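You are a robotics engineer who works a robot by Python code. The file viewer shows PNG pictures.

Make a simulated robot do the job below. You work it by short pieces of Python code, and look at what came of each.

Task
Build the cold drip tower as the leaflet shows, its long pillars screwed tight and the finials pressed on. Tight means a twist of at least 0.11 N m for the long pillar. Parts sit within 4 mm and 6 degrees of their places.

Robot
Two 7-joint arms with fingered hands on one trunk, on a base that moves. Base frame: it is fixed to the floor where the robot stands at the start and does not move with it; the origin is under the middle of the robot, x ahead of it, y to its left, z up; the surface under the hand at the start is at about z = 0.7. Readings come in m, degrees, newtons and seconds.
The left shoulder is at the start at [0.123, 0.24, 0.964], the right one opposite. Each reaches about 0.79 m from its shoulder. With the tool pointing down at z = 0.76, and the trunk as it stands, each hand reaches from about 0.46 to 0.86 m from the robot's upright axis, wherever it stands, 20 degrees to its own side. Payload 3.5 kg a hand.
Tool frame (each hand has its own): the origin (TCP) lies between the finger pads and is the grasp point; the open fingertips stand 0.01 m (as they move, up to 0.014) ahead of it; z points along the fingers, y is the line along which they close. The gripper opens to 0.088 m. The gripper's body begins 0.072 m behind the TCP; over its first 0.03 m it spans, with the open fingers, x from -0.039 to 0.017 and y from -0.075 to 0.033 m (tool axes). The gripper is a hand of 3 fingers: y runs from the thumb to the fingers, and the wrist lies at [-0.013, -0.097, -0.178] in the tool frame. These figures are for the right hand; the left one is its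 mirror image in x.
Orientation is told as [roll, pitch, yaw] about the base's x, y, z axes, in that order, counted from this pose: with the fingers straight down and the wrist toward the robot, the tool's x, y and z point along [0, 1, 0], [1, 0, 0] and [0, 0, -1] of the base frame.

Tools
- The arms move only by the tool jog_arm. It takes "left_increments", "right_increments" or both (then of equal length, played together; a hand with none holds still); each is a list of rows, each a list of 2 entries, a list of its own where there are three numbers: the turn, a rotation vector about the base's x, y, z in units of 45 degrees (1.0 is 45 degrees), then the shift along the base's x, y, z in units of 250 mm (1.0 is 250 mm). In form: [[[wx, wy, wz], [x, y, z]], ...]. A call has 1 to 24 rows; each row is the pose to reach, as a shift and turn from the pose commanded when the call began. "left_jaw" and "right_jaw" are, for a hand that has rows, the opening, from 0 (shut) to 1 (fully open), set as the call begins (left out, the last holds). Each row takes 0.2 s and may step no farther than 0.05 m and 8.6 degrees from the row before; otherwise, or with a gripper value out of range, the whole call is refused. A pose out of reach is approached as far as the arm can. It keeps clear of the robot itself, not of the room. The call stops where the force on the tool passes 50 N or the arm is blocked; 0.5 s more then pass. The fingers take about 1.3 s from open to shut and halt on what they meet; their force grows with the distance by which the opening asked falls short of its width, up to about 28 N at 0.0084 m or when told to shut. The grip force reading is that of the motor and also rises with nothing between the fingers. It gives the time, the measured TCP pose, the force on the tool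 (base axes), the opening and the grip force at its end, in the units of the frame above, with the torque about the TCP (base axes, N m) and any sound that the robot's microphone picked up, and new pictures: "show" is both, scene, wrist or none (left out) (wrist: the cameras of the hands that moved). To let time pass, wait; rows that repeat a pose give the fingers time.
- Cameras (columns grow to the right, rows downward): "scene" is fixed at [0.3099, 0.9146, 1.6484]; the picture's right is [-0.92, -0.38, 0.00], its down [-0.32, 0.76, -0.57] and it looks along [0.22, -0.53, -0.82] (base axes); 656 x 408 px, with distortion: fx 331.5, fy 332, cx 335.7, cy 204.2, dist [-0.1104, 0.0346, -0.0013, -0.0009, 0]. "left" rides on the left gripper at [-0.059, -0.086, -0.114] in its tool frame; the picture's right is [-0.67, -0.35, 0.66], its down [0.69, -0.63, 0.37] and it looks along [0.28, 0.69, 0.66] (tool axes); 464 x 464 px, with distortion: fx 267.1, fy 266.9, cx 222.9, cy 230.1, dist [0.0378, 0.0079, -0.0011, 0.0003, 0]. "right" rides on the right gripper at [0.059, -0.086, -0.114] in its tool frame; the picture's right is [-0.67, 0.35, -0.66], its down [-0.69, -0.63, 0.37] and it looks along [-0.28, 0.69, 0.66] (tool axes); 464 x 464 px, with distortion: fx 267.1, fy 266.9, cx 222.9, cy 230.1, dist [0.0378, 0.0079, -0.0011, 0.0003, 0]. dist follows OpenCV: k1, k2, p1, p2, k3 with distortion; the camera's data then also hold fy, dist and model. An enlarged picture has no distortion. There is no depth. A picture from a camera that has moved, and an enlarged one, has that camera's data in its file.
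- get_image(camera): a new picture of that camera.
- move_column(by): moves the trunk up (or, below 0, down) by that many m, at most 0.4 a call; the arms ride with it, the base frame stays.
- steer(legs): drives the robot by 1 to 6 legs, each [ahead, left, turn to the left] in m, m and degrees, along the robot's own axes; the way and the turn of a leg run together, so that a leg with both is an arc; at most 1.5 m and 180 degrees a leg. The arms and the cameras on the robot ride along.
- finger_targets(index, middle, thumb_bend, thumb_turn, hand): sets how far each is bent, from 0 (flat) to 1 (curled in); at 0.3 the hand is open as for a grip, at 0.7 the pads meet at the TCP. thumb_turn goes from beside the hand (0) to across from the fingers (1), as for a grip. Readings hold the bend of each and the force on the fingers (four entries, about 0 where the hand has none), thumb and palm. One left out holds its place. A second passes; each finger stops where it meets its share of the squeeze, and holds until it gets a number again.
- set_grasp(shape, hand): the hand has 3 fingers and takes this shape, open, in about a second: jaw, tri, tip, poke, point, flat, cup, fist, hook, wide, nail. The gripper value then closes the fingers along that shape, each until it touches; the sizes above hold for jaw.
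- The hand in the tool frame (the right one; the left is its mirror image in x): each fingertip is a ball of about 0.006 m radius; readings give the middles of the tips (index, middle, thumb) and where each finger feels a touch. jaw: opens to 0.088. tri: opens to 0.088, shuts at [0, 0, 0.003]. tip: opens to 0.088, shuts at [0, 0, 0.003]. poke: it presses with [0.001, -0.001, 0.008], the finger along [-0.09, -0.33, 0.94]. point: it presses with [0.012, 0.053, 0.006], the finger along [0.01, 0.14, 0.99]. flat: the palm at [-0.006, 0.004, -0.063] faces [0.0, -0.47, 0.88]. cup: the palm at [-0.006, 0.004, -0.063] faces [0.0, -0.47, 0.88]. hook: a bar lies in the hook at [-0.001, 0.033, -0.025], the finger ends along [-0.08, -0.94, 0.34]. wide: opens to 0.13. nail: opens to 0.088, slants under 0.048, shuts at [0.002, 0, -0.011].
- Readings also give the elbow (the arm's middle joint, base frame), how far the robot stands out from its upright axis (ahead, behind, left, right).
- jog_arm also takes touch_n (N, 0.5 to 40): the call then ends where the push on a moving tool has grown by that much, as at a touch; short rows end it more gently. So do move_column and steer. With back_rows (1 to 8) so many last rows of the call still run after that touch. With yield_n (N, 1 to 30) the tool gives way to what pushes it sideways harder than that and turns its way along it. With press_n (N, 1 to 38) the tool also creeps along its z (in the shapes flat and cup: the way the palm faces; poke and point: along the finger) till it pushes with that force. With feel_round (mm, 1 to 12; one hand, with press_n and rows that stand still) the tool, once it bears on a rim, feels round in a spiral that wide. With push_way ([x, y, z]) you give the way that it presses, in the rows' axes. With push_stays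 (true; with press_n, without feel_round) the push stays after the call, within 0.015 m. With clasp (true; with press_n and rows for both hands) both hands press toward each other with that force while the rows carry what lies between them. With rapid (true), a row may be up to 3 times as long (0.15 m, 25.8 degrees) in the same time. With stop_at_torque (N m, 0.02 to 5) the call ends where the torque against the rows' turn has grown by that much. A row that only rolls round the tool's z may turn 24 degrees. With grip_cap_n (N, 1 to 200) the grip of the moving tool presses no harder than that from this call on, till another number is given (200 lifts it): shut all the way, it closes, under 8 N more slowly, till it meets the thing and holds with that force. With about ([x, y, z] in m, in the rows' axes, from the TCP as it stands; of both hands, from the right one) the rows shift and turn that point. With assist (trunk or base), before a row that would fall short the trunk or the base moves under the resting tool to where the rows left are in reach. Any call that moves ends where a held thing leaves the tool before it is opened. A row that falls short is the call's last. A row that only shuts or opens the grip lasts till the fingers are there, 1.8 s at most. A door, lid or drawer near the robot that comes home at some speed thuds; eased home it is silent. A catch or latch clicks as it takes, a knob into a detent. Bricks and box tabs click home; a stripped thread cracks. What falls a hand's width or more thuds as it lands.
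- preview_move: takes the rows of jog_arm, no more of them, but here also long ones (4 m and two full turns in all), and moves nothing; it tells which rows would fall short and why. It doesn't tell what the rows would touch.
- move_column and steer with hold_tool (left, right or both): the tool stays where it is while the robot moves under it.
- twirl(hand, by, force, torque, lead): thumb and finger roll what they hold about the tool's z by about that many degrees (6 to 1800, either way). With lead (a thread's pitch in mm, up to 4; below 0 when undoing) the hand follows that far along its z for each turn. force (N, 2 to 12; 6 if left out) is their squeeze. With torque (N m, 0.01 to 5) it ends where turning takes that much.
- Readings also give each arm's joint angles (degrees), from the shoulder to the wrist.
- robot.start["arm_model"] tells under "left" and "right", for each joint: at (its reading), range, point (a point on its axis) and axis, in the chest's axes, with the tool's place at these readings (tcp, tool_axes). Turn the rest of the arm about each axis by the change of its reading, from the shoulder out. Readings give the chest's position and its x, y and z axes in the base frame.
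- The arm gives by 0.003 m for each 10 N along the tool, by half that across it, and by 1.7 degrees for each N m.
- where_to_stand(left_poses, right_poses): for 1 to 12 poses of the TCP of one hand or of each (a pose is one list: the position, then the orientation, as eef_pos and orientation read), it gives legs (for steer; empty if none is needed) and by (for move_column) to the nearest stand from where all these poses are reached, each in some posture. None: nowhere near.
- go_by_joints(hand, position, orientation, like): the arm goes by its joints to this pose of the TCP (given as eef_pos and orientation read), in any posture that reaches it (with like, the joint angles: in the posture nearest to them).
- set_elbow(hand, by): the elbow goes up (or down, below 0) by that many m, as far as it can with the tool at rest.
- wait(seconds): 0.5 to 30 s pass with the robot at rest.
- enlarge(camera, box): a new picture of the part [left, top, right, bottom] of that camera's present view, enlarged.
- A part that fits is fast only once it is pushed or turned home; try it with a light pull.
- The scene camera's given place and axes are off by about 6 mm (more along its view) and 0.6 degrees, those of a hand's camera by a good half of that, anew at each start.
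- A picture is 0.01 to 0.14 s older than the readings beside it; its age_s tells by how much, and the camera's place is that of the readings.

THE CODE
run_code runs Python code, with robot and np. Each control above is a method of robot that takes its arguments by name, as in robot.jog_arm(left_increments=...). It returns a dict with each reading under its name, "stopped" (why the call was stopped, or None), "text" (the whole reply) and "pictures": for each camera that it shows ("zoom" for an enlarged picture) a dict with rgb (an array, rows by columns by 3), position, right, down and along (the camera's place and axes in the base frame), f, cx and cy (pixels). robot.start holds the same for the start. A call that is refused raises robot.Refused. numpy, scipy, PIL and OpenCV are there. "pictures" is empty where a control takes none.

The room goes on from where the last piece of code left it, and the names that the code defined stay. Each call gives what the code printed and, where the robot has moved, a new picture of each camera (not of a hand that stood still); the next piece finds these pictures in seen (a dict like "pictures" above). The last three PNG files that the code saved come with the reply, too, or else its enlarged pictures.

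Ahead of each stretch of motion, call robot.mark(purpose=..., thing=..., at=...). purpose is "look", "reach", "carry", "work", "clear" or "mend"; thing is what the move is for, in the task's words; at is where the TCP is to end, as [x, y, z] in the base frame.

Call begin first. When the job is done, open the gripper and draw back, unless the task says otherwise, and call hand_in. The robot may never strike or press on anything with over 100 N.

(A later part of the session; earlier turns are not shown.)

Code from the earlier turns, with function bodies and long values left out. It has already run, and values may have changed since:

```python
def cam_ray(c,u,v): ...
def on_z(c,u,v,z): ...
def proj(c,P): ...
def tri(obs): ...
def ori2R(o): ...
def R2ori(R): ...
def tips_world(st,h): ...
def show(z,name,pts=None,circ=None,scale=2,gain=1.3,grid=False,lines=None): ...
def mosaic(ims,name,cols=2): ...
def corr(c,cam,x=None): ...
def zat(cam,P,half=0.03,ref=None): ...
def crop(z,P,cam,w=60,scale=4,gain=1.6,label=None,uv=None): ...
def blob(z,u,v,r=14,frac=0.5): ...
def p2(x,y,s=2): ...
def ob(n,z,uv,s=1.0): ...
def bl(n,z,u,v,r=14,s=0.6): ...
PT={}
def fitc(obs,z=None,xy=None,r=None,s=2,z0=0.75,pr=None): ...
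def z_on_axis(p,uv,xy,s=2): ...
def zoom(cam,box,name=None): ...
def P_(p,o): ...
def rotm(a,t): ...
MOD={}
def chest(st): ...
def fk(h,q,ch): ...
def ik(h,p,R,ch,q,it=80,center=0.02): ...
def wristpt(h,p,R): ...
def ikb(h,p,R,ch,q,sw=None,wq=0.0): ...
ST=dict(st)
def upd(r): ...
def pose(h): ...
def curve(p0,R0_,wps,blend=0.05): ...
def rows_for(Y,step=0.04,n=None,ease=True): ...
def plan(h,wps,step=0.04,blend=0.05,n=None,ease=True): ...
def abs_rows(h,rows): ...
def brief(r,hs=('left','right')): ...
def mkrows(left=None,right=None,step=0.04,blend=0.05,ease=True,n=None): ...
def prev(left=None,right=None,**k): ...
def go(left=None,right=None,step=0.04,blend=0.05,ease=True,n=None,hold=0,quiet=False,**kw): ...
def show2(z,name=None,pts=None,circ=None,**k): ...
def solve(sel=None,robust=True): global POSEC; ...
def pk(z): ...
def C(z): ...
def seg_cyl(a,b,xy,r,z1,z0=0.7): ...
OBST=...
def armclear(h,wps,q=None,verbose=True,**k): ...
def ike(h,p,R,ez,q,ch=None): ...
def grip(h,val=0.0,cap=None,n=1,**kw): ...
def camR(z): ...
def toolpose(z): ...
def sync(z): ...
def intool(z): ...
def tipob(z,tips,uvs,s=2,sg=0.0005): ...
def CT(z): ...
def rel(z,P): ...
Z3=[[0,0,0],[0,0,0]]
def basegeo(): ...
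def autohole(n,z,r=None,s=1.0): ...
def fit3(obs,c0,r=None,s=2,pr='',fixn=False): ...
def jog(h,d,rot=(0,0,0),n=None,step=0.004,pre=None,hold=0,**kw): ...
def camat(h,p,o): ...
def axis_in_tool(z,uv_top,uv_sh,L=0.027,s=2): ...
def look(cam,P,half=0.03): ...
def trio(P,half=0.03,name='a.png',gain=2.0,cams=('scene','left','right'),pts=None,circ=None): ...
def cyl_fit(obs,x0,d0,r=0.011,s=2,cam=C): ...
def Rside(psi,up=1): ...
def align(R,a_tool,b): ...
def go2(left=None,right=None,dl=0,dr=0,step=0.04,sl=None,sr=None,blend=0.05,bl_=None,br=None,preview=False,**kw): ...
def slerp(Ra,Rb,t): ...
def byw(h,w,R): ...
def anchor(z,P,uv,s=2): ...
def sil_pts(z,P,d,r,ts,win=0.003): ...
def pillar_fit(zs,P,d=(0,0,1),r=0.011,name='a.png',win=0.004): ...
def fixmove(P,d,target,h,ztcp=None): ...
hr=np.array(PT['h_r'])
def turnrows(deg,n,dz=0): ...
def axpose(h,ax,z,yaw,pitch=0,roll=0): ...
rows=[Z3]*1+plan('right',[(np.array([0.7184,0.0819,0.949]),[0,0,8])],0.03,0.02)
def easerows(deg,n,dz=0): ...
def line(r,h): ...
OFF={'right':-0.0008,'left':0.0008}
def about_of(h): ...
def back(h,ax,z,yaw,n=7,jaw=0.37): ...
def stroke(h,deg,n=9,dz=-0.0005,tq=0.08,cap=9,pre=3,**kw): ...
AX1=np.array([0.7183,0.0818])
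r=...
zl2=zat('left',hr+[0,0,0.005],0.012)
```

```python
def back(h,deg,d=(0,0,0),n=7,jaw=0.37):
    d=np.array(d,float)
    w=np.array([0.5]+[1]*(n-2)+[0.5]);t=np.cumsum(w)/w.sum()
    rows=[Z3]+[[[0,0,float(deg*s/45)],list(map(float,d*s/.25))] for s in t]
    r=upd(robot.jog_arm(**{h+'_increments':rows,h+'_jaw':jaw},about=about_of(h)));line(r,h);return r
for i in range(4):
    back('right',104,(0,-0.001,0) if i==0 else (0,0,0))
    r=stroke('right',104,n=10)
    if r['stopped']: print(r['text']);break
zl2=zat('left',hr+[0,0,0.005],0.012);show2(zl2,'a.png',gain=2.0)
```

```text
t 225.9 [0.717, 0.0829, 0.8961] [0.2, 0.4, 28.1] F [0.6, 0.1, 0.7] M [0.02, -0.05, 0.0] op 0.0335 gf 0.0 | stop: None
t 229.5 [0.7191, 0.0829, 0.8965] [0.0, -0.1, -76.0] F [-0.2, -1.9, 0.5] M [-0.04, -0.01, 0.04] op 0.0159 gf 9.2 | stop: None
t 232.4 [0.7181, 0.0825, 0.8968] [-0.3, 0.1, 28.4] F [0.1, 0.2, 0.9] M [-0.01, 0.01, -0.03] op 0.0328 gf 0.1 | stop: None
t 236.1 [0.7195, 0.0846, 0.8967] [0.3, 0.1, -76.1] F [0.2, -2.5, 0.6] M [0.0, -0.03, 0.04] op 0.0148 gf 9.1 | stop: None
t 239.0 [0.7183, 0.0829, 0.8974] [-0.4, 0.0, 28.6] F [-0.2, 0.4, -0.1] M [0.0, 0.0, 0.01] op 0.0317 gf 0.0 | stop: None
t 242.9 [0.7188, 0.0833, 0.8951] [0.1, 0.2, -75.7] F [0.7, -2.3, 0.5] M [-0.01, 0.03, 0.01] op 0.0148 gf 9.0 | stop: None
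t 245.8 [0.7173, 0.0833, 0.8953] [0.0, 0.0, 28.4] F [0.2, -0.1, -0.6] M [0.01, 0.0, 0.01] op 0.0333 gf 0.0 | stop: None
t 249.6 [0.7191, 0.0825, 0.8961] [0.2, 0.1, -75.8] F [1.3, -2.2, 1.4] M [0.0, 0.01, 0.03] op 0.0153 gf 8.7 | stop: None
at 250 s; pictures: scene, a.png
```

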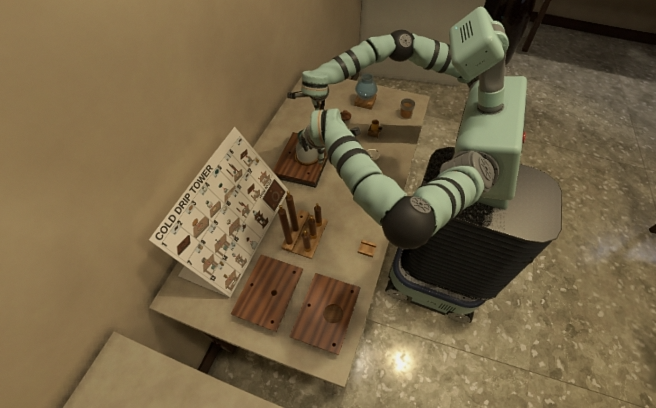

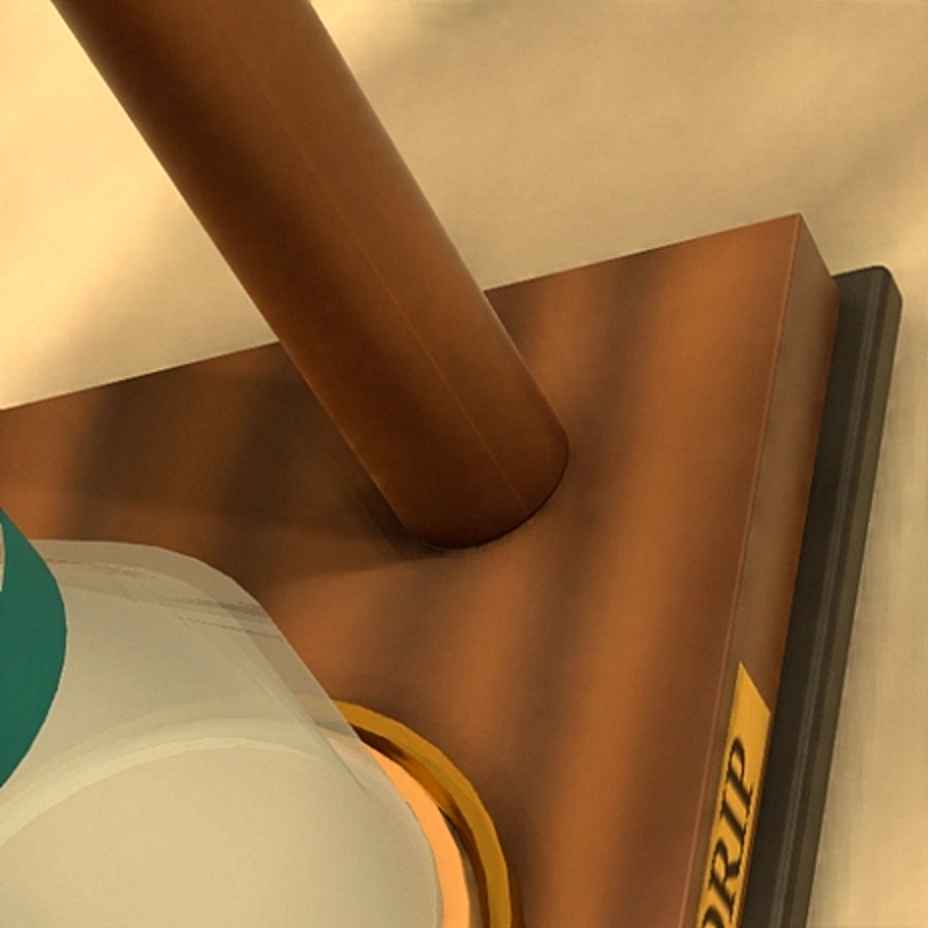

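```python
back('right',104,(0,-0.0008,0))
r=stroke('right',104,n=18,dz=-0.0003,tq=0.14,cap=16,pre=4)
print(r['text'])
def meanM(h,n=12):
    Ms=[];Fs=[]
    for i in range(n):
        q=robot.get_image(camera='scene')
        if h+'_moment' not in q: return None
        Ms.append(q[h+'_moment']);Fs.append(q[h+'_wrist_force'])
    return np.mean(Ms,0).round(3),np.mean(Fs,0).round(2)
zl2=zat('left',hr+[0,0,0.005],0.012);show2(zl2,'a.png',gain=2.0)
print(robot.get_image(camera='scene').keys())
```

```text
t 252.6 [0.7186, 0.0816, 0.895] [0.1, 0.2, 28.3] F [0.6, 0.1, 0.2] M [0.01, 0.01, 0.0] op 0.0324 gf 0.0 | stop: None
t 258.5 [0.7186, 0.0831, 0.8939] [0.1, 0.0, -52.8] F [2.0, -0.7, -0.4] M [-0.02, -0.01, 0.13] op 0.0122 gf 16.0 | stop: stopped in row 19 (right hand): the torque grew by the amount asked; the commanded pose is now the measured one stopped in row 19 (right hand): the torque grew by the amount asked; the commanded pose is now the measured one
time: 258.5
left_eef_pos: [0.6097, 0.3499, 0.9792]
left_orientation: [0.2, -0.2, -35.3]
left_wrist_force: [-0.1, 0.4, 0.9]
left_moment: [-0.05, 0.04, 0.0]
left_opening: 0.0477
left_gripper_force: 0.0
left_shape: jaw
left_bend: [0.48, 0.49, 0.48, 1.0]
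left_finger forces: [0.1, 0.0, 0.1, 0.1, 0.1, 0.0]
left_fingertips: [[-0.0052, 0.0294, 0.0031], [0.0103, 0.0296, 0.0044], [0.0, -0.0309, 0.0026]]
left_joint angles: [149.2, 96.0, -119.8, 117.5, 123.6, -57.4, 25.1]
left_elbow: [0.3051, 0.5872, 1.1698]
right_eef_pos: [0.7186, 0.0831, 0.8939]
right_orientation: [0.1, 0.0, -52.8]
right_wrist_force: [2.0, -0.7, -0.4]
right_moment: [-0.02, -0.01, 0.13]
right_opening: 0.0122
right_gripper_force: 16.0
right_shape: jaw
right_bend: [0.64, 0.64, 0.63, 1.0]
right_finger forces: [13.8, 5.8, 0.0, 0.0, 15.0, 0.0]
right_fingertips: [[0.0047, 0.0124, 0.0036], [-0.01, 0.0125, 0.0033], [-0.0012, -0.0145, 0.0023]]
right_touch: [[0.0046, 0.0102, 0.0026], [-0.0066, 0.0088, 0.0024], [-0.0011, -0.0105, 0.0019]]
right_joint angles: [130.4, 24.1, -105.9, 68.6, -124.5, 109.6, -95.7]
right_elbow: [0.4921, -0.0864, 1.1442]
right joints allow a turn about the tool's z of: [30.0, -90.0]
trunk travel left (down, up): [-0.114, 0.341]
robot x, y, heading: [0.0886, 0.1028, 0.2]
stands out: [0.664, 0.26, 0.566, 0.297]
chest position: [0.1547, 0.1015, 1.0255]
chest axes: [[0.9525, 0.0011, -0.3046], [-0.0016, 1.0, -0.0012], [0.3046, 0.0016, 0.9525]]
stopped in row 19 (right hand): the torque grew by the amount asked; the commanded pose is now the measured one
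dict_keys(['stopped', 'text', 'taken', 'pictures'])
at 258 s; pictures: scene, right, a.png
```

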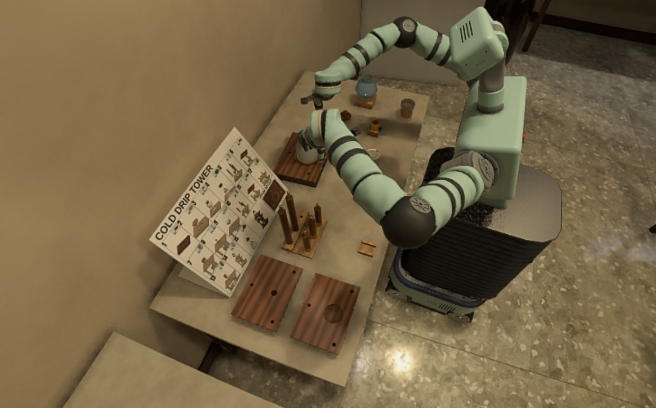

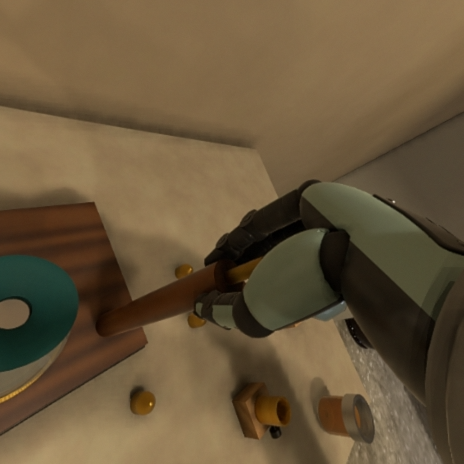

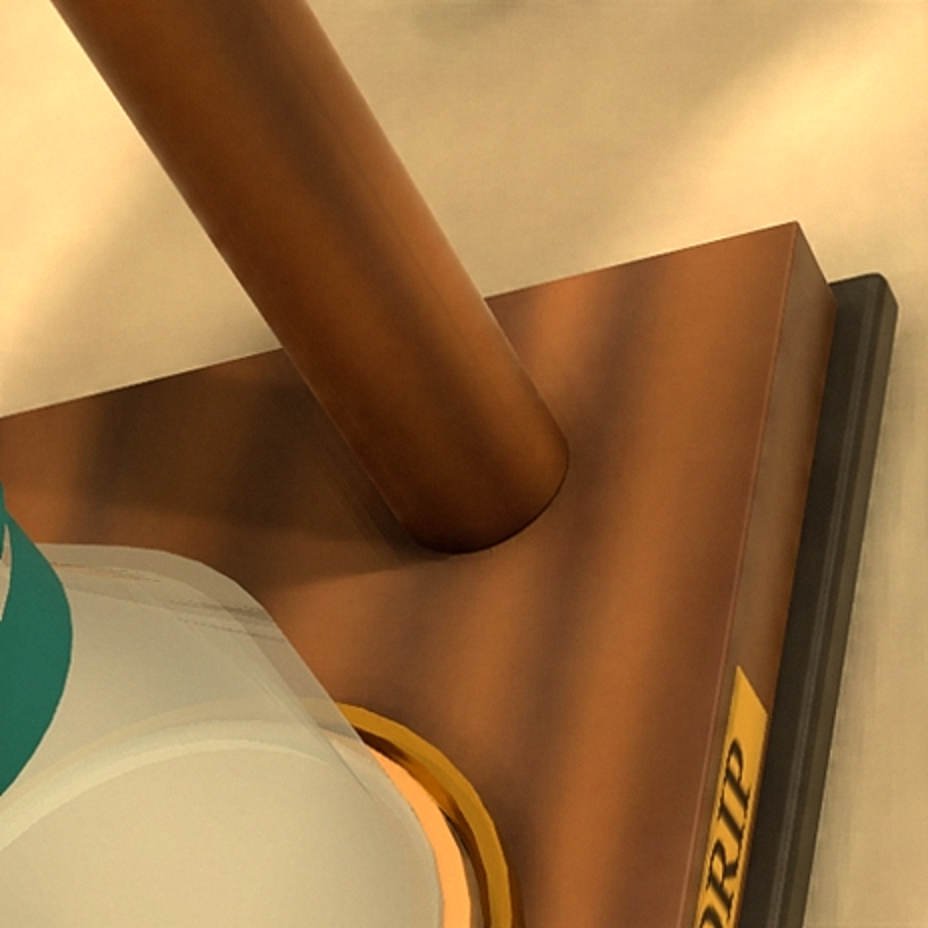

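```python
def meanM(h,n=5):
    Ms=[];Fs=[]
    for i in range(n):
        q=upd(robot.wait(seconds=0.5));Ms.append(q[h+'_moment']);Fs.append(q[h+'_mean force'])
    print([m[2] for m in Ms],np.mean(Ms,0).round(3),np.mean(Fs,0).round(2));return np.mean(Ms,0)
meanM('right',5)
```

```text
[0.16, 0.17, 0.16, 0.18, 0.18] [ 0.006 -0.026  0.17 ] [ 1.4  -1.11 -0.06]
at 261 s; pictures: scene
```

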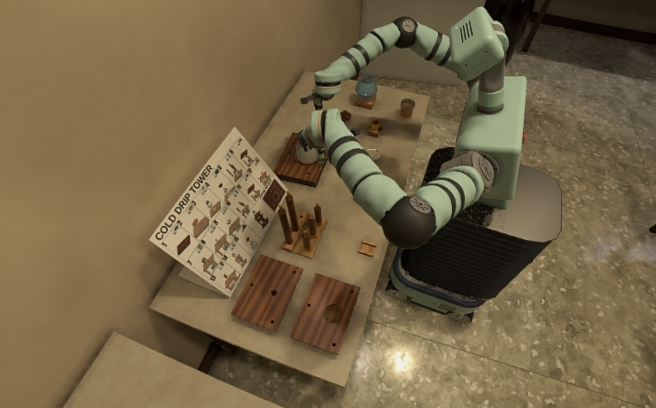

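```python
print(OBST)
hb=np.array(PT['h_b']);hl=np.array(PT['h_l']);print(hb,hl)
OBST['P1']=(hr[:2],0.011,0.934)
def occl(c,P,obs):
    ts=np.linspace(0,1,200)[:,None];L=c+(np.array(P)-c)*ts;m=9
    for xy,r,z0,z1 in obs:
        k=(L[:,2]<z1)&(L[:,2]>z0)
        if k.any(): m=min(m,(np.hypot(L[k,0]-xy[0],L[k,1]-xy[1])-r).min())
    return m
obs=[(hr,0.011,0.73,0.934),((0.7403,0.1634),0.04,0.73,0.79),((0.7403,0.1634),0.028,0.79,0.84)]
res=[]
q0=np.radians(ST['right_joint angles']);ch=chest(ST)
for x in (0.70,0.73,0.76):
  for y in (-0.06,-0.03,0.0):
    for z in (0.93,0.97):
      for o in ([0,0,25],[15,0,15],[15,0,25],[25,0,10],[25,0,20],[20,10,20]):
        c=camat('right',np.array([x,y,z]),o);uv=proj(c,[hb,hl])
        if (uv>8).all() and (uv<456).all():
            m=[occl(c['position'],P,obs) for P in(hb,hl)]
            if min(m)>0.008: res.append((x,y,z,o,uv.round(0).tolist(),np.round(m,3)))
for a in res: print(a)
```

```text
{'lp2': ((0.644, 0.456), 0.011, 0.922), 'lp3': ((0.641, 0.506), 0.011, 0.922), 'sp1': ((0.585, 0.404), 0.011, 0.823), 'sp2': ((0.582, 0.453), 0.011, 0.823), 'sp3': ((0.579, 0.503), 0.011, 0.823), 'carafe': ((0.741, 0.163), 0.04, 0.84), 'globe': ((0.654, -0.259), 0.028, 0.832), 'glass': ((0.461, -0.24), 0.03, 0.768), 'valve': ((0.553, -0.082), 0.03, 0.762), 'sieve': ((0.424, 0.194), 0.021, 0.754), 'base': ((0.755, 0.165), 0.12, 0.735), 'table': ((1.36, 0.2), 1.0, 0.702), 'globeb': ((0.654, -0.259), 0.049, 0.79)}
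[0.8121 0.1709 0.7301] [0.702  0.2375 0.7301]
(0.7, -0.06, 0.93, [25, 0, 20], [[121.0, 204.0], [19.0, 202.0]], array([0.009, 0.016]))
(0.7, -0.06, 0.93, [20, 10, 20], [[127.0, 165.0], [23.0, 159.0]], array([0.01 , 0.015]))
(0.7, -0.06, 0.97, [25, 0, 20], [[120.0, 220.0], [26.0, 221.0]], array([0.009, 0.017]))
(0.7, -0.06, 0.97, [20, 10, 20], [[127.0, 181.0], [32.0, 178.0]], array([0.01 , 0.016]))
(0.73, -0.03, 0.93, [20, 10, 20], [[122.0, 187.0], [11.0, 184.0]], array([0.013, 0.013]))
(0.73, -0.03, 0.97, [25, 0, 20], [[115.0, 240.0], [12.0, 244.0]], array([0.011, 0.015]))
(0.73, -0.03, 0.97, [20, 10, 20], [[122.0, 202.0], [20.0, 202.0]], array([0.013, 0.014]))
at 261 s; pictures: none, as the robot has not moved
```

```python
lp2=np.array([0.6444,0.4588]);lp3=np.array([0.642,0.509])
p,R=pose('right')
wr=[(np.array([p[0],p[1],0.955]),[0,0,-40]),(np.array([0.72,-0.045,0.962]),[25,0,18])]
wl=[axpose('left',lp2,0.945,-12)]
armclear('right',wr,blend=0.02);armclear('left',wl+[axpose('left',lp2,0.886,-12)])
go2(left=wl,right=wr,dr=2,dl=2,br=0.02,sl=0.025,preview=True)
robot.mark(purpose='reach',thing='long pillar',at=[0.644,0.459,0.886])
r=go2(left=wl,right=wr,dr=2,dl=2,br=0.02,sl=0.025,right_jaw=0.45)
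top=np.array([*lp2,0.9225])
zs=trio(top-[0,0,0.015],0.035,pts=[top,top-[0,0,0.027]],cams=('scene','left'))
```

```text
right end q [ 107.   73.  -77.   92.  -89.   57. -162.] elbow [ 0.429 -0.334  1.101] err 0.0 close: {('hand', 'P1'): np.float64(0.03)}
left end q [ 138.   99. -129.  112.  100.  -45.   40.] elbow [0.299 0.603 1.141] err 0.0 close: {('hand', 'lp2'): np.float64(0.017), ('hand', 'lp3'): np.float64(0.026)}
15 every row is in reach
left fingertips at the last pose, as now bent (base frame): [[0.672, 0.446, 0.943], [0.675, 0.46, 0.943], [0.613, 0.463, 0.943]]
right fingertips at the last pose, as now bent (base frame): [[0.731, -0.036, 0.962], [0.734, -0.049, 0.956], [0.706, -0.048, 0.961]]
t 266.4 stopped: None
  left [0.6436, 0.4567, 0.9452] [-0.1, 0.2, -12.3] F [1.5, -0.4, 0.2] M [0.01, 0.01, -0.03] open 0.0477 gf 0.0
     q [143.3, 102.0, -122.2, 110.3, 110.8, -58.1, 38.1] elb [0.2853, 0.6074, 1.1467] ff [0.0, 0.0, 0.0, 0.0, 0.0, 0.0]
  right [0.7195, -0.0457, 0.9629] [25.2, 0.1, 17.8] F [0.2, 0.4, 0.1] M [-0.03, -0.02, -0.01] open 0.038 gf 0.1
     q [108.4, 73.4, -78.2, 93.1, -88.3, 56.2, -161.3] elb [0.4243, -0.3366, 1.1059] ff [0.0, 0.0, 0.1, 0.0, 0.0, 0.0]
  > left joints allow a turn about the tool's z of: [50.0, -110.0]
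  > right joints allow a turn about the tool's z of: [130.0, 0.0]
at 266 s; pictures: scene, right, left, a.png, b.png
```

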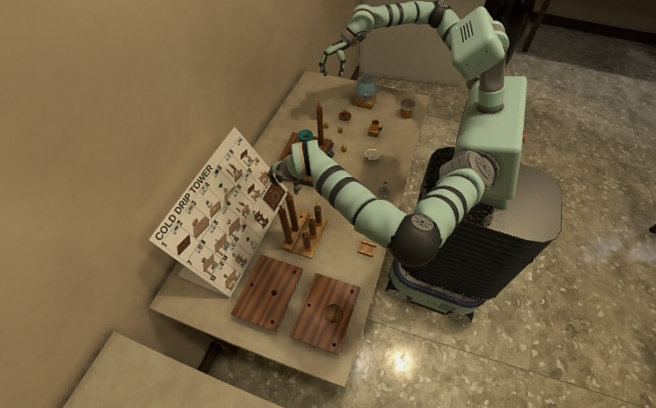

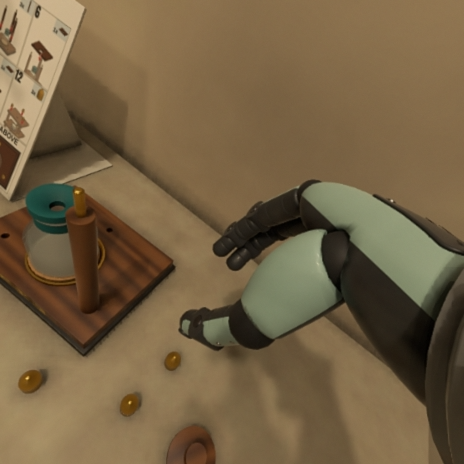

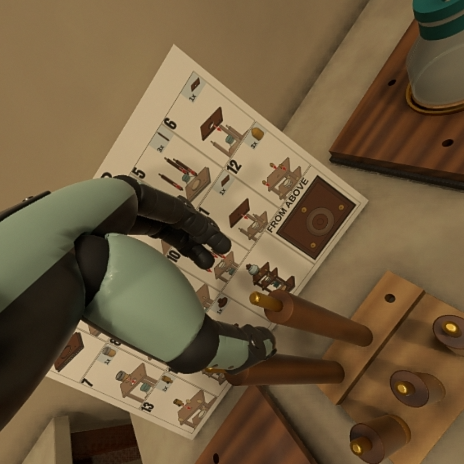

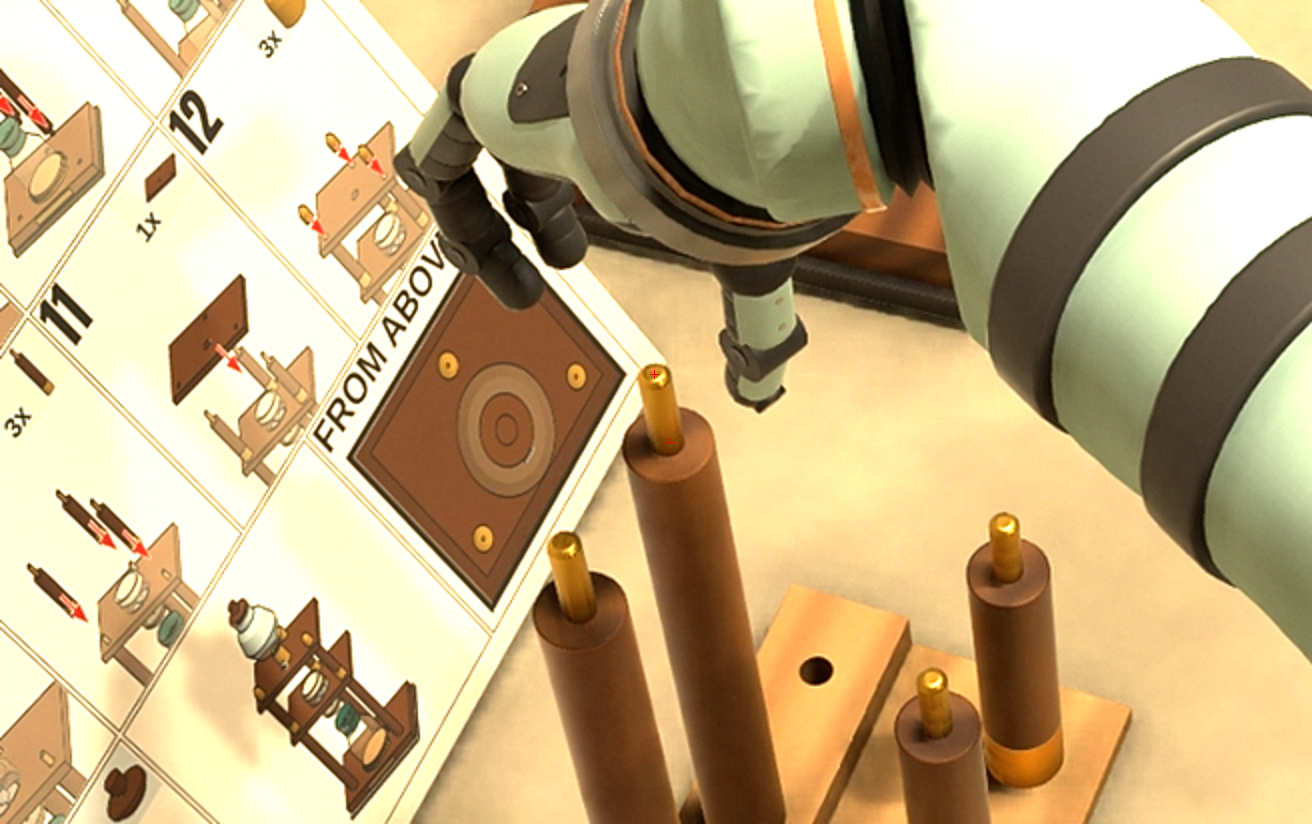

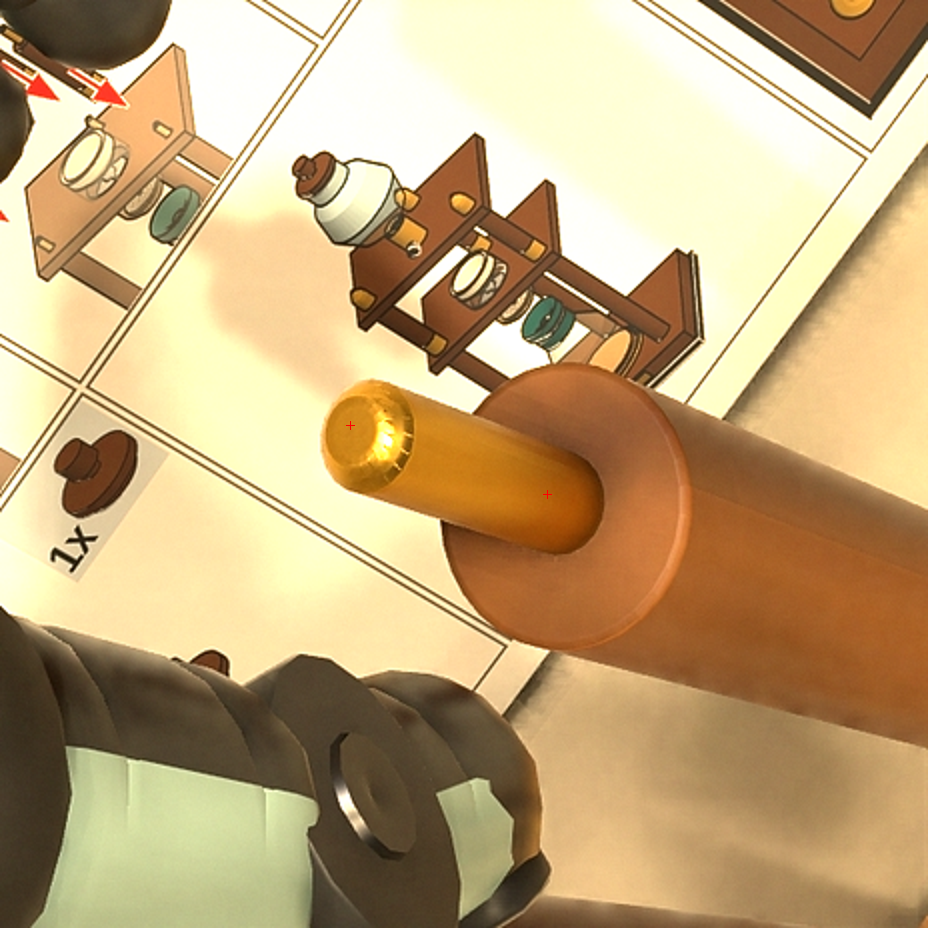

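```python
z=zs['left'];P=on_z(C(z),*p2(351,427),0.9225);t=rel(z,P);print(P,t)
x=fitc([(z,[(443,535),(500,632),(570,650),(650,606),(690,520),(668,415),(590,363),(510,378)])],xy=P,z0=0.894,pr='shoulder')
p,R=pose('left');d=R@(t-np.array([0.0012,0,t[2]]));print(d)
r=jog('left',[d[0],d[1],0.885-p[2]],n=6,pre=0.5,left_jaw=0.42)
r=grip('left',0.0,14,n=3);print(r['left_touch'],r['left_mean force'])
```

```text
[0.6443 0.4588 0.9225] [0.0019 0.001  0.0222]
shoulder [0.6443 0.4588 0.8936 0.0111] rms mm 0.13
[ 0.0011  0.0004 -0.    ]
t 268.0 stopped: None
  left [0.6441, 0.4573, 0.8855] [-0.1, 0.3, -12.3] F [0.8, 0.1, 0.0] M [-0.02, -0.02, -0.01] open 0.0363 gf 0.1
     q [134.9, 100.6, -124.1, 112.7, 99.9, -46.7, 40.1] elb [0.292, 0.6078, 1.1379] ff [0.0, 0.1, 0.1, 0.1, 0.0, 0.0]
  > left joints allow a turn about the tool's z of: [90.0, -110.0]
t 269.9 stopped: None
  left [0.6443, 0.4575, 0.8854] [-0.1, 0.2, -12.1] F [-0.2, -0.3, 1.3] M [-0.01, 0.04, 0.0] open 0.0156 gf 10.0
     q [134.9, 100.6, -124.1, 112.7, 99.9, -46.6, 40.1] elb [0.292, 0.6078, 1.1379] ff [4.8, 4.2, 0.0, 0.1, 8.5, 0.0]
  > left joints allow a turn about the tool's z of: [90.0, -110.0]
   tips [[-0.0051, 0.0121, 0.004], [0.0092, 0.0129, 0.0034], [-0.0004, -0.0154, 0.0017]]
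[[-0.0035, 0.0089, 0.0028], [0.0089, 0.0099, 0.0029], [-0.0005, -0.0108, 0.0024]] [0.22, -0.08, 0.1]
at 270 s; pictures: scene, left
```

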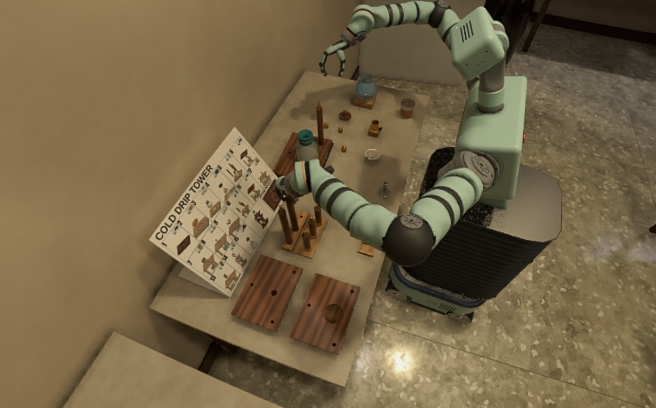

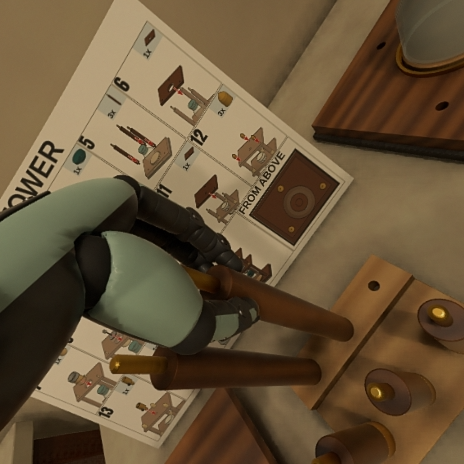

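```python
OBST.pop('lp2',None)
p,R=pose('left')
Y0=28
wl=[(np.array([p[0],p[1],0.932]),[0,0,-12]),(np.array([0.70,0.33,0.94]),[0,0,0]),(np.array([0.80,0.255,0.935]),[0,0,18]),axpose('left',hb,0.920,Y0)]
q=armclear('left',wl,blend=0.03)
ch=chest(ST)
for h_,nm in((hb,'back'),(hl,'left')):
  for seq in (range(30,70,10),range(30,-110,-10)):
    qq=q.copy()
    for yaw in seq:
        P,o=axpose('left',h_,0.899,yaw);qq,e,ea,pts=ikb('left',P,ori2R(o),ch,qq,None,0.002)
        print(nm,yaw,np.degrees(qq).round(),'err %.1f'%(e*1000),'sw %.3f'%np.linalg.norm(pts[5]-pts[1]),pts[3].round(3))
print(np.degrees(MOD['left']['lo']).round(),np.degrees(MOD['left']['hi']).round())
go2(left=wl,bl_=0.03,sl=0.03,preview=True)
```

```text
left end q [ 132.   27. -120.   54.  121.  -76.  102.] elbow [0.491 0.299 1.151] err 0.0 close: {}
back 30 [ 130.   25. -121.   54.  120.  -76.  105.] err 0.0 sw 0.550 [0.495 0.295 1.141]
back 40 [ 129.   21. -122.   46.  126.  -84.  113.] err 0.0 sw 0.563 [0.495 0.274 1.128]
back 50 [ 127.   15. -122.   35.  132.  -94.  120.] err 0.0 sw 0.577 [0.495 0.25  1.106]
back 60 [ 120.    5. -119.   12.  135. -106.  122.] err 1.7 sw 0.590 [0.489 0.21  1.058]
back 30 [ 130.   25. -121.   54.  120.  -76.  105.] err 0.0 sw 0.550 [0.495 0.295 1.141]
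back 20 [ 130.   30. -119.   59.  115.  -69.   97.] err 0.0 sw 0.539 [0.494 0.316 1.146]
back 10 [ 129.   33. -116.   63.  111.  -63.   87.] err 0.0 sw 0.531 [0.495 0.336 1.147]
back 0 [ 127.   37. -113.   65.  109.  -58.   75.] err 0.0 sw 0.526 [0.495 0.355 1.143]
back -10 [ 125.   40. -109.   65.  109.  -54.   61.] err 0.0 sw 0.525 [0.496 0.371 1.135]
back -20 [ 121.   42. -103.   65.  112.  -52.   45.] err 0.0 sw 0.527 [0.498 0.385 1.122]
back -30 [117.  43. -97.  62. 117. -53.  29.] err 0.0 sw 0.533 [0.5   0.394 1.107]
back -40 [114.  42. -90.  58. 123. -57.  13.] err 0.0 sw 0.542 [0.503 0.397 1.09 ]
back -50 [111.  41. -84.  52. 130. -63.  -2.] err 0.0 sw 0.553 [0.507 0.391 1.075]
back -60 [109.  37. -78.  44. 137. -71. -16.] err 0.0 sw 0.567 [0.511 0.377 1.064]
back -70 [108.  31. -73.  30. 143. -83. -28.] err 0.0 sw 0.582 [0.514 0.346 1.056]
back -80 [111.  23. -70.  11. 150. -95. -41.] err 4.2 sw 0.590 [0.513 0.301 1.056]
back -90 [ 110.   23.  -69.   11.  153. -100.  -48.] err 12.5 sw 0.590 [0.513 0.301 1.056]
back -100 [ 110.   23.  -69.   11.  155. -105.  -54.] err 20.9 sw 0.590 [0.513 0.3   1.056]
left 30 [ 144.   46. -128.   99.  107.  -71.  127.] err 0.0 sw 0.426 [0.449 0.387 1.22 ]
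left 40 [ 145.   42. -130.   95.  115.  -75.  135.] err 0.0 sw 0.438 [0.452 0.365 1.222]
left 50 [ 145.   38. -132.   91.  123.  -80.  141.] err 0.0 sw 0.453 [0.454 0.344 1.222]
left 60 [ 145.   34. -134.   86.  131.  -85.  147.] err 0.0 sw 0.469 [0.457 0.325 1.218]
left 30 [ 144.   46. -128.   99.  107.  -71.  127.] err 0.0 sw 0.426 [0.449 0.387 1.22 ]
left 20 [ 142.   50. -126.  102.  101.  -66.  119.] err 0.0 sw 0.416 [0.446 0.409 1.215]
left 10 [ 141.   54. -124.  104.   96.  -61.  108.] err 0.0 sw 0.408 [0.443 0.43  1.208]
left 0 [ 139.   58. -122.  105.   93.  -55.   96.] err 0.0 sw 0.405 [0.44  0.449 1.2  ]
left -10 [ 136.   61. -119.  105.   93.  -50.   82.] err 0.0 sw 0.405 [0.437 0.466 1.191]
left -20 [ 134.   64. -117.  104.   96.  -45.   66.] err 0.0 sw 0.408 [0.435 0.48  1.18 ]
left -30 [ 130.   66. -112.  102.  103.  -42.   47.] err 0.0 sw 0.415 [0.434 0.493 1.166]
left -40 [ 124.   68. -106.   99.  113.  -43.   27.] err 0.0 sw 0.425 [0.436 0.503 1.149]
left -50 [119.  68. -99.  95. 123. -47.   9.] err 0.0 sw 0.438 [0.439 0.509 1.132]
left -60 [114.  67. -93.  91. 132. -53.  -7.] err 0.0 sw 0.452 [0.445 0.51  1.116]
left -70 [111.  65. -88.  86. 141. -60. -19.] err 0.0 sw 0.468 [0.452 0.506 1.102]
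left -80 [108.  63. -85.  81. 148. -69. -29.] err 0.0 sw 0.485 [0.46  0.498 1.091]
left -90 [107.  60. -82.  75. 155. -79. -38.] err 0.0 sw 0.502 [0.469 0.486 1.083]
left -100 [106.  56. -81.  68. 160. -89. -44.] err 0.0 sw 0.519 [0.479 0.471 1.077]
[ -66.  -23. -147.    2. -164. -164. -172.] [170. 147. 147. 144. 164. 164. 172.]
15 every row is in reach
left fingertips at the last pose, as now bent (base frame): [[0.826, 0.171, 0.917], [0.82, 0.184, 0.917], [0.8, 0.162, 0.918]]
at 270 s; pictures: scene
```

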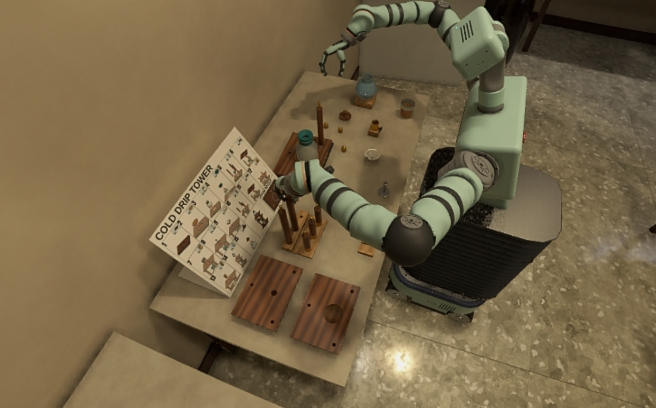

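```python
p,R=pose('left')
wl=[(np.array([p[0],p[1],0.932]),[0,0,-12]),(np.array([0.70,0.33,0.94]),[0,0,5]),(np.array([0.805,0.255,0.935]),[0,0,28]),axpose('left',hb,0.920,40)]
robot.mark(purpose='carry',thing='long pillar',at=[0.812,0.171,0.900])
r=go2(left=wl,bl_=0.025,sl=0.022)
zs=trio(hb+[0,0,0.01],0.03,pts=[hb])
```

```text
t 275.0 stopped: None
  left [0.8139, 0.1691, 0.921] [0.2, -0.1, 39.8] F [0.0, 0.5, -1.1] M [-0.03, -0.02, 0.01] open 0.0154 gf 14.0
     q [130.6, 22.9, -118.0, 47.4, 124.7, -88.1, 114.0] elb [0.4913, 0.2844, 1.1374] ff [7.5, 6.7, 0.0, 0.0, 12.4, 0.0]
  > left joints allow a turn about the tool's z of: [110.0, -10.0]
at 275 s; pictures: scene, left, a.png, b.png, c.png
```

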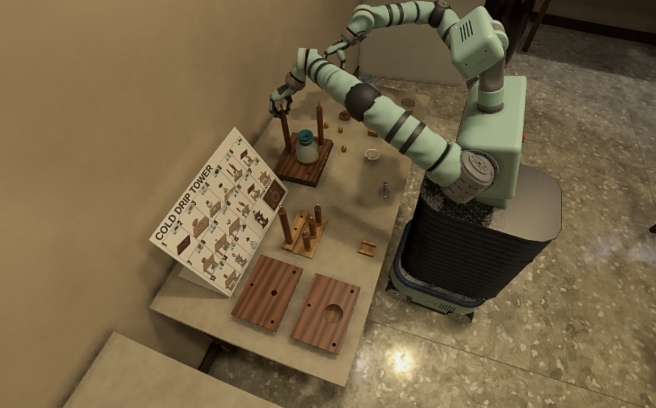

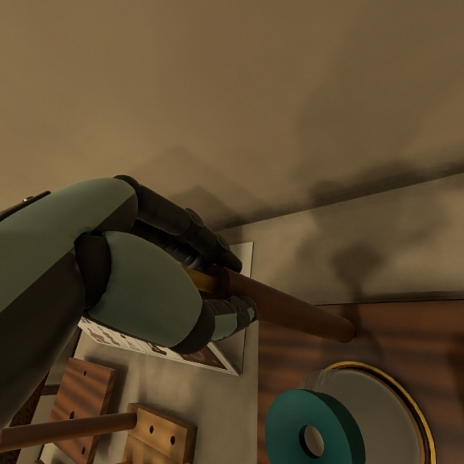

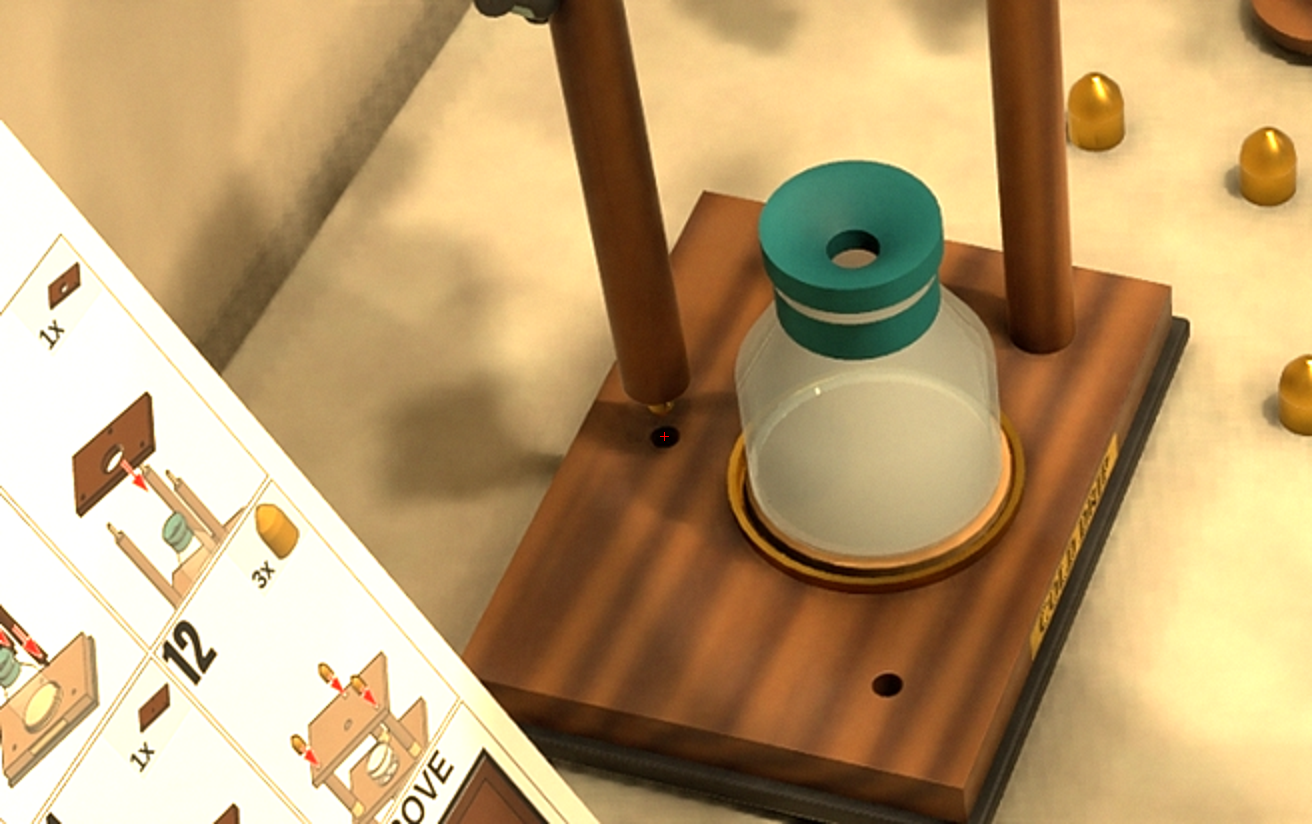

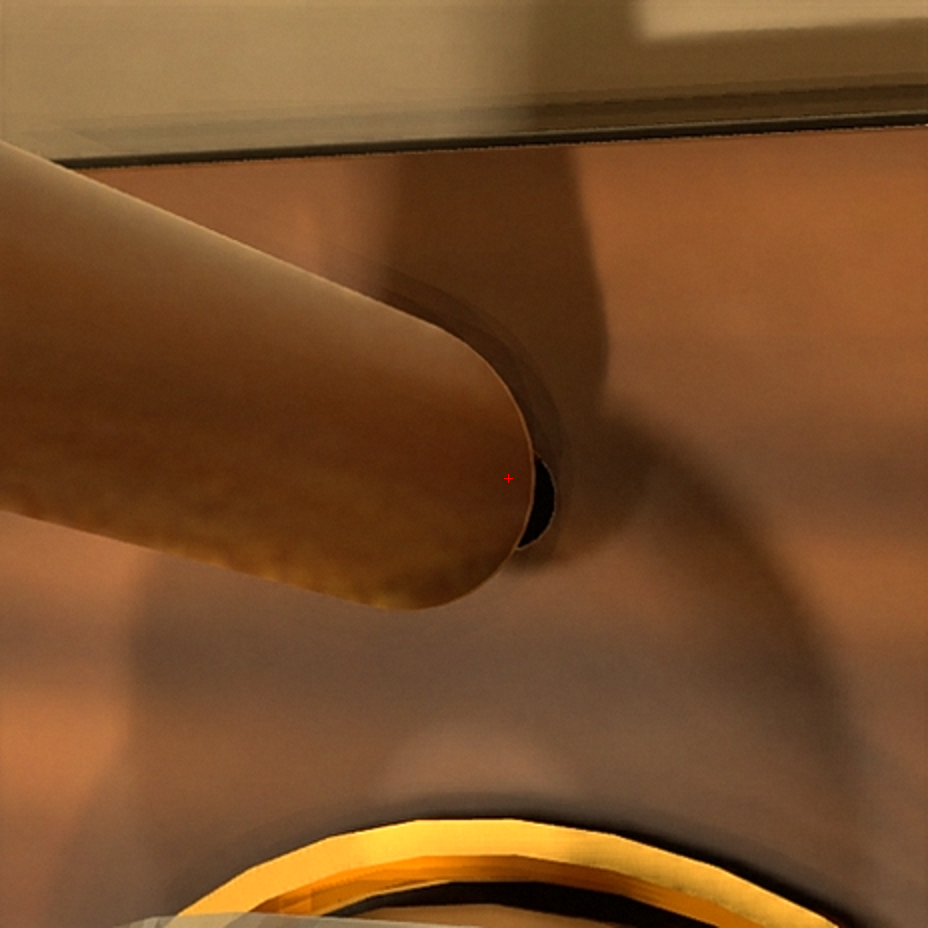

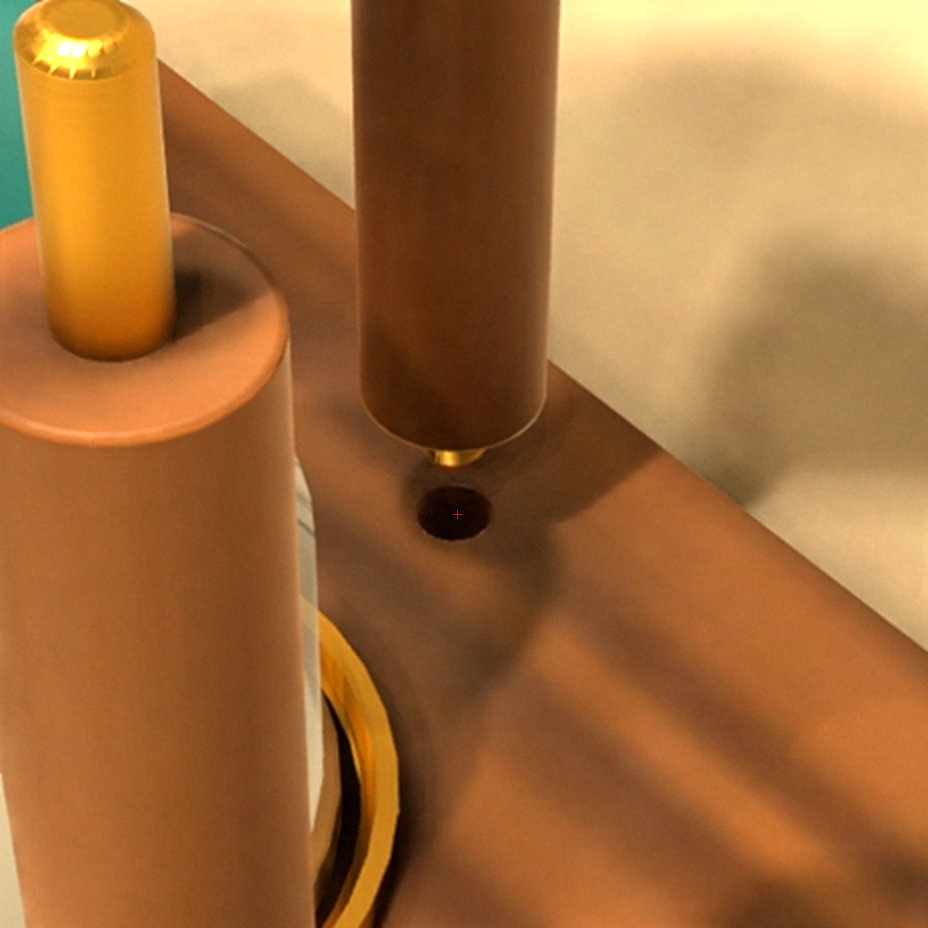

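```python
anchor(zs['right'],hb,(454,513));anchor(zs['scene'],hb,(664,436.5))
x=fitc([(zs['right'],[(362,402),(385,429),(420,446),(455,450),(495,443),(530,421),(546,396)]),(zs['scene'],[(624,391),(637,402),(657,404),(677,398),(690,383)])],r=0.011,z0=0.753,pr='rim')
print('offset mm',(x[:2]-hb[:2])*1000)
xh=fitc([(zs['left'],[(536,455),(549,472),(554,497),(548,525),(535,541),(520,549)])],z=0.730,r=0.0047,xy=None,pr='hole L')
xr=fitc([(zs['left'],[(440,329),(490,367),(525,422),(535,480),(520,540),(480,588),(420,609)])],z=x[2],r=0.011,pr='rim L')
print('left offset',(xr-xh)[:2]*1000)
zS=zat('scene',hb+[0,0,0.10],0.10);zR=zat('right',hb+[0,0,0.10],0.10)
P,d=pillar_fit([(zS,np.linspace(0.02,0.14,14)),(zR,np.linspace(0.02,0.14,14))],x[:3])
```

```text
rim [0.8117 0.1708 0.7563 0.011 ] rms mm 0.10
offset mm [-0.3745 -0.0449]
hole L [0.811  0.172  0.73   0.0047] rms mm 0.04
rim L [0.8107 0.1717 0.7563 0.011 ] rms mm 0.05
left offset [-0.2738 -0.3139]
axis [0.8116 0.1709 0.7563] tilt deg [0.42 0.44] r 0.0108 med 0.07 mm n 56
at 275 s; pictures: a.png
```

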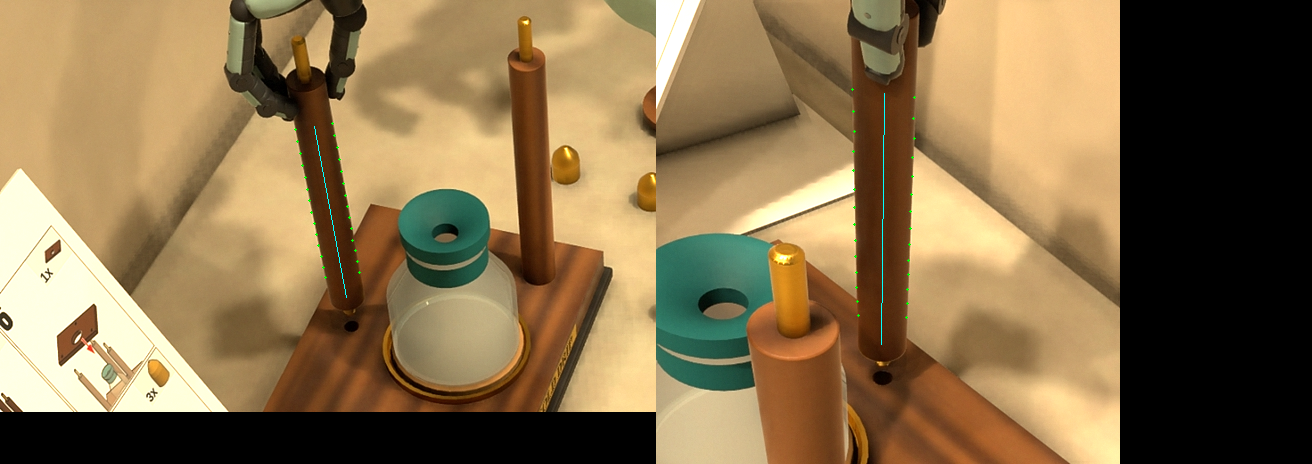

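```python
dxy,rv=fixmove(P,d,hb,'left');print(dxy,rv)
r=jog('left',[dxy[0],dxy[1],-0.0245],rv,step=0.002,pre=0.4,touch_n=3)
z1=zat('right',hb+[0,0,0.005],0.012);show2(z1,'a.png',gain=2.0)
```

```text
[-0.0007 -0.0012] [ 0.4424 -0.4172  0.    ]
t 278.1 stopped: stopped in row 13 (left hand): the force on the tool changed by as much as was asked; the commanded pose now lies on the row's line, as far along as the tool got
  left [0.8144, 0.1683, 0.8985] [0.3, -0.4, 40.3] F [-0.7, -1.5, -1.1] M [0.01, -0.01, 0.01] open 0.0155 gf 13.7
     q [130.2, 21.8, -121.3, 48.8, 124.7, -85.0, 115.5] elb [0.4951, 0.2804, 1.1348] ff [7.2, 6.1, 0.1, 0.0, 12.9, 0.1]
  > left joints allow a turn about the tool's z of: [110.0, -10.0]
  > stopped in row 13 (left hand): the force on the tool changed by as much as was asked; the commanded pose now lies on the row's line, as far along as the tool got
at 278 s; pictures: scene, left, a.png
```

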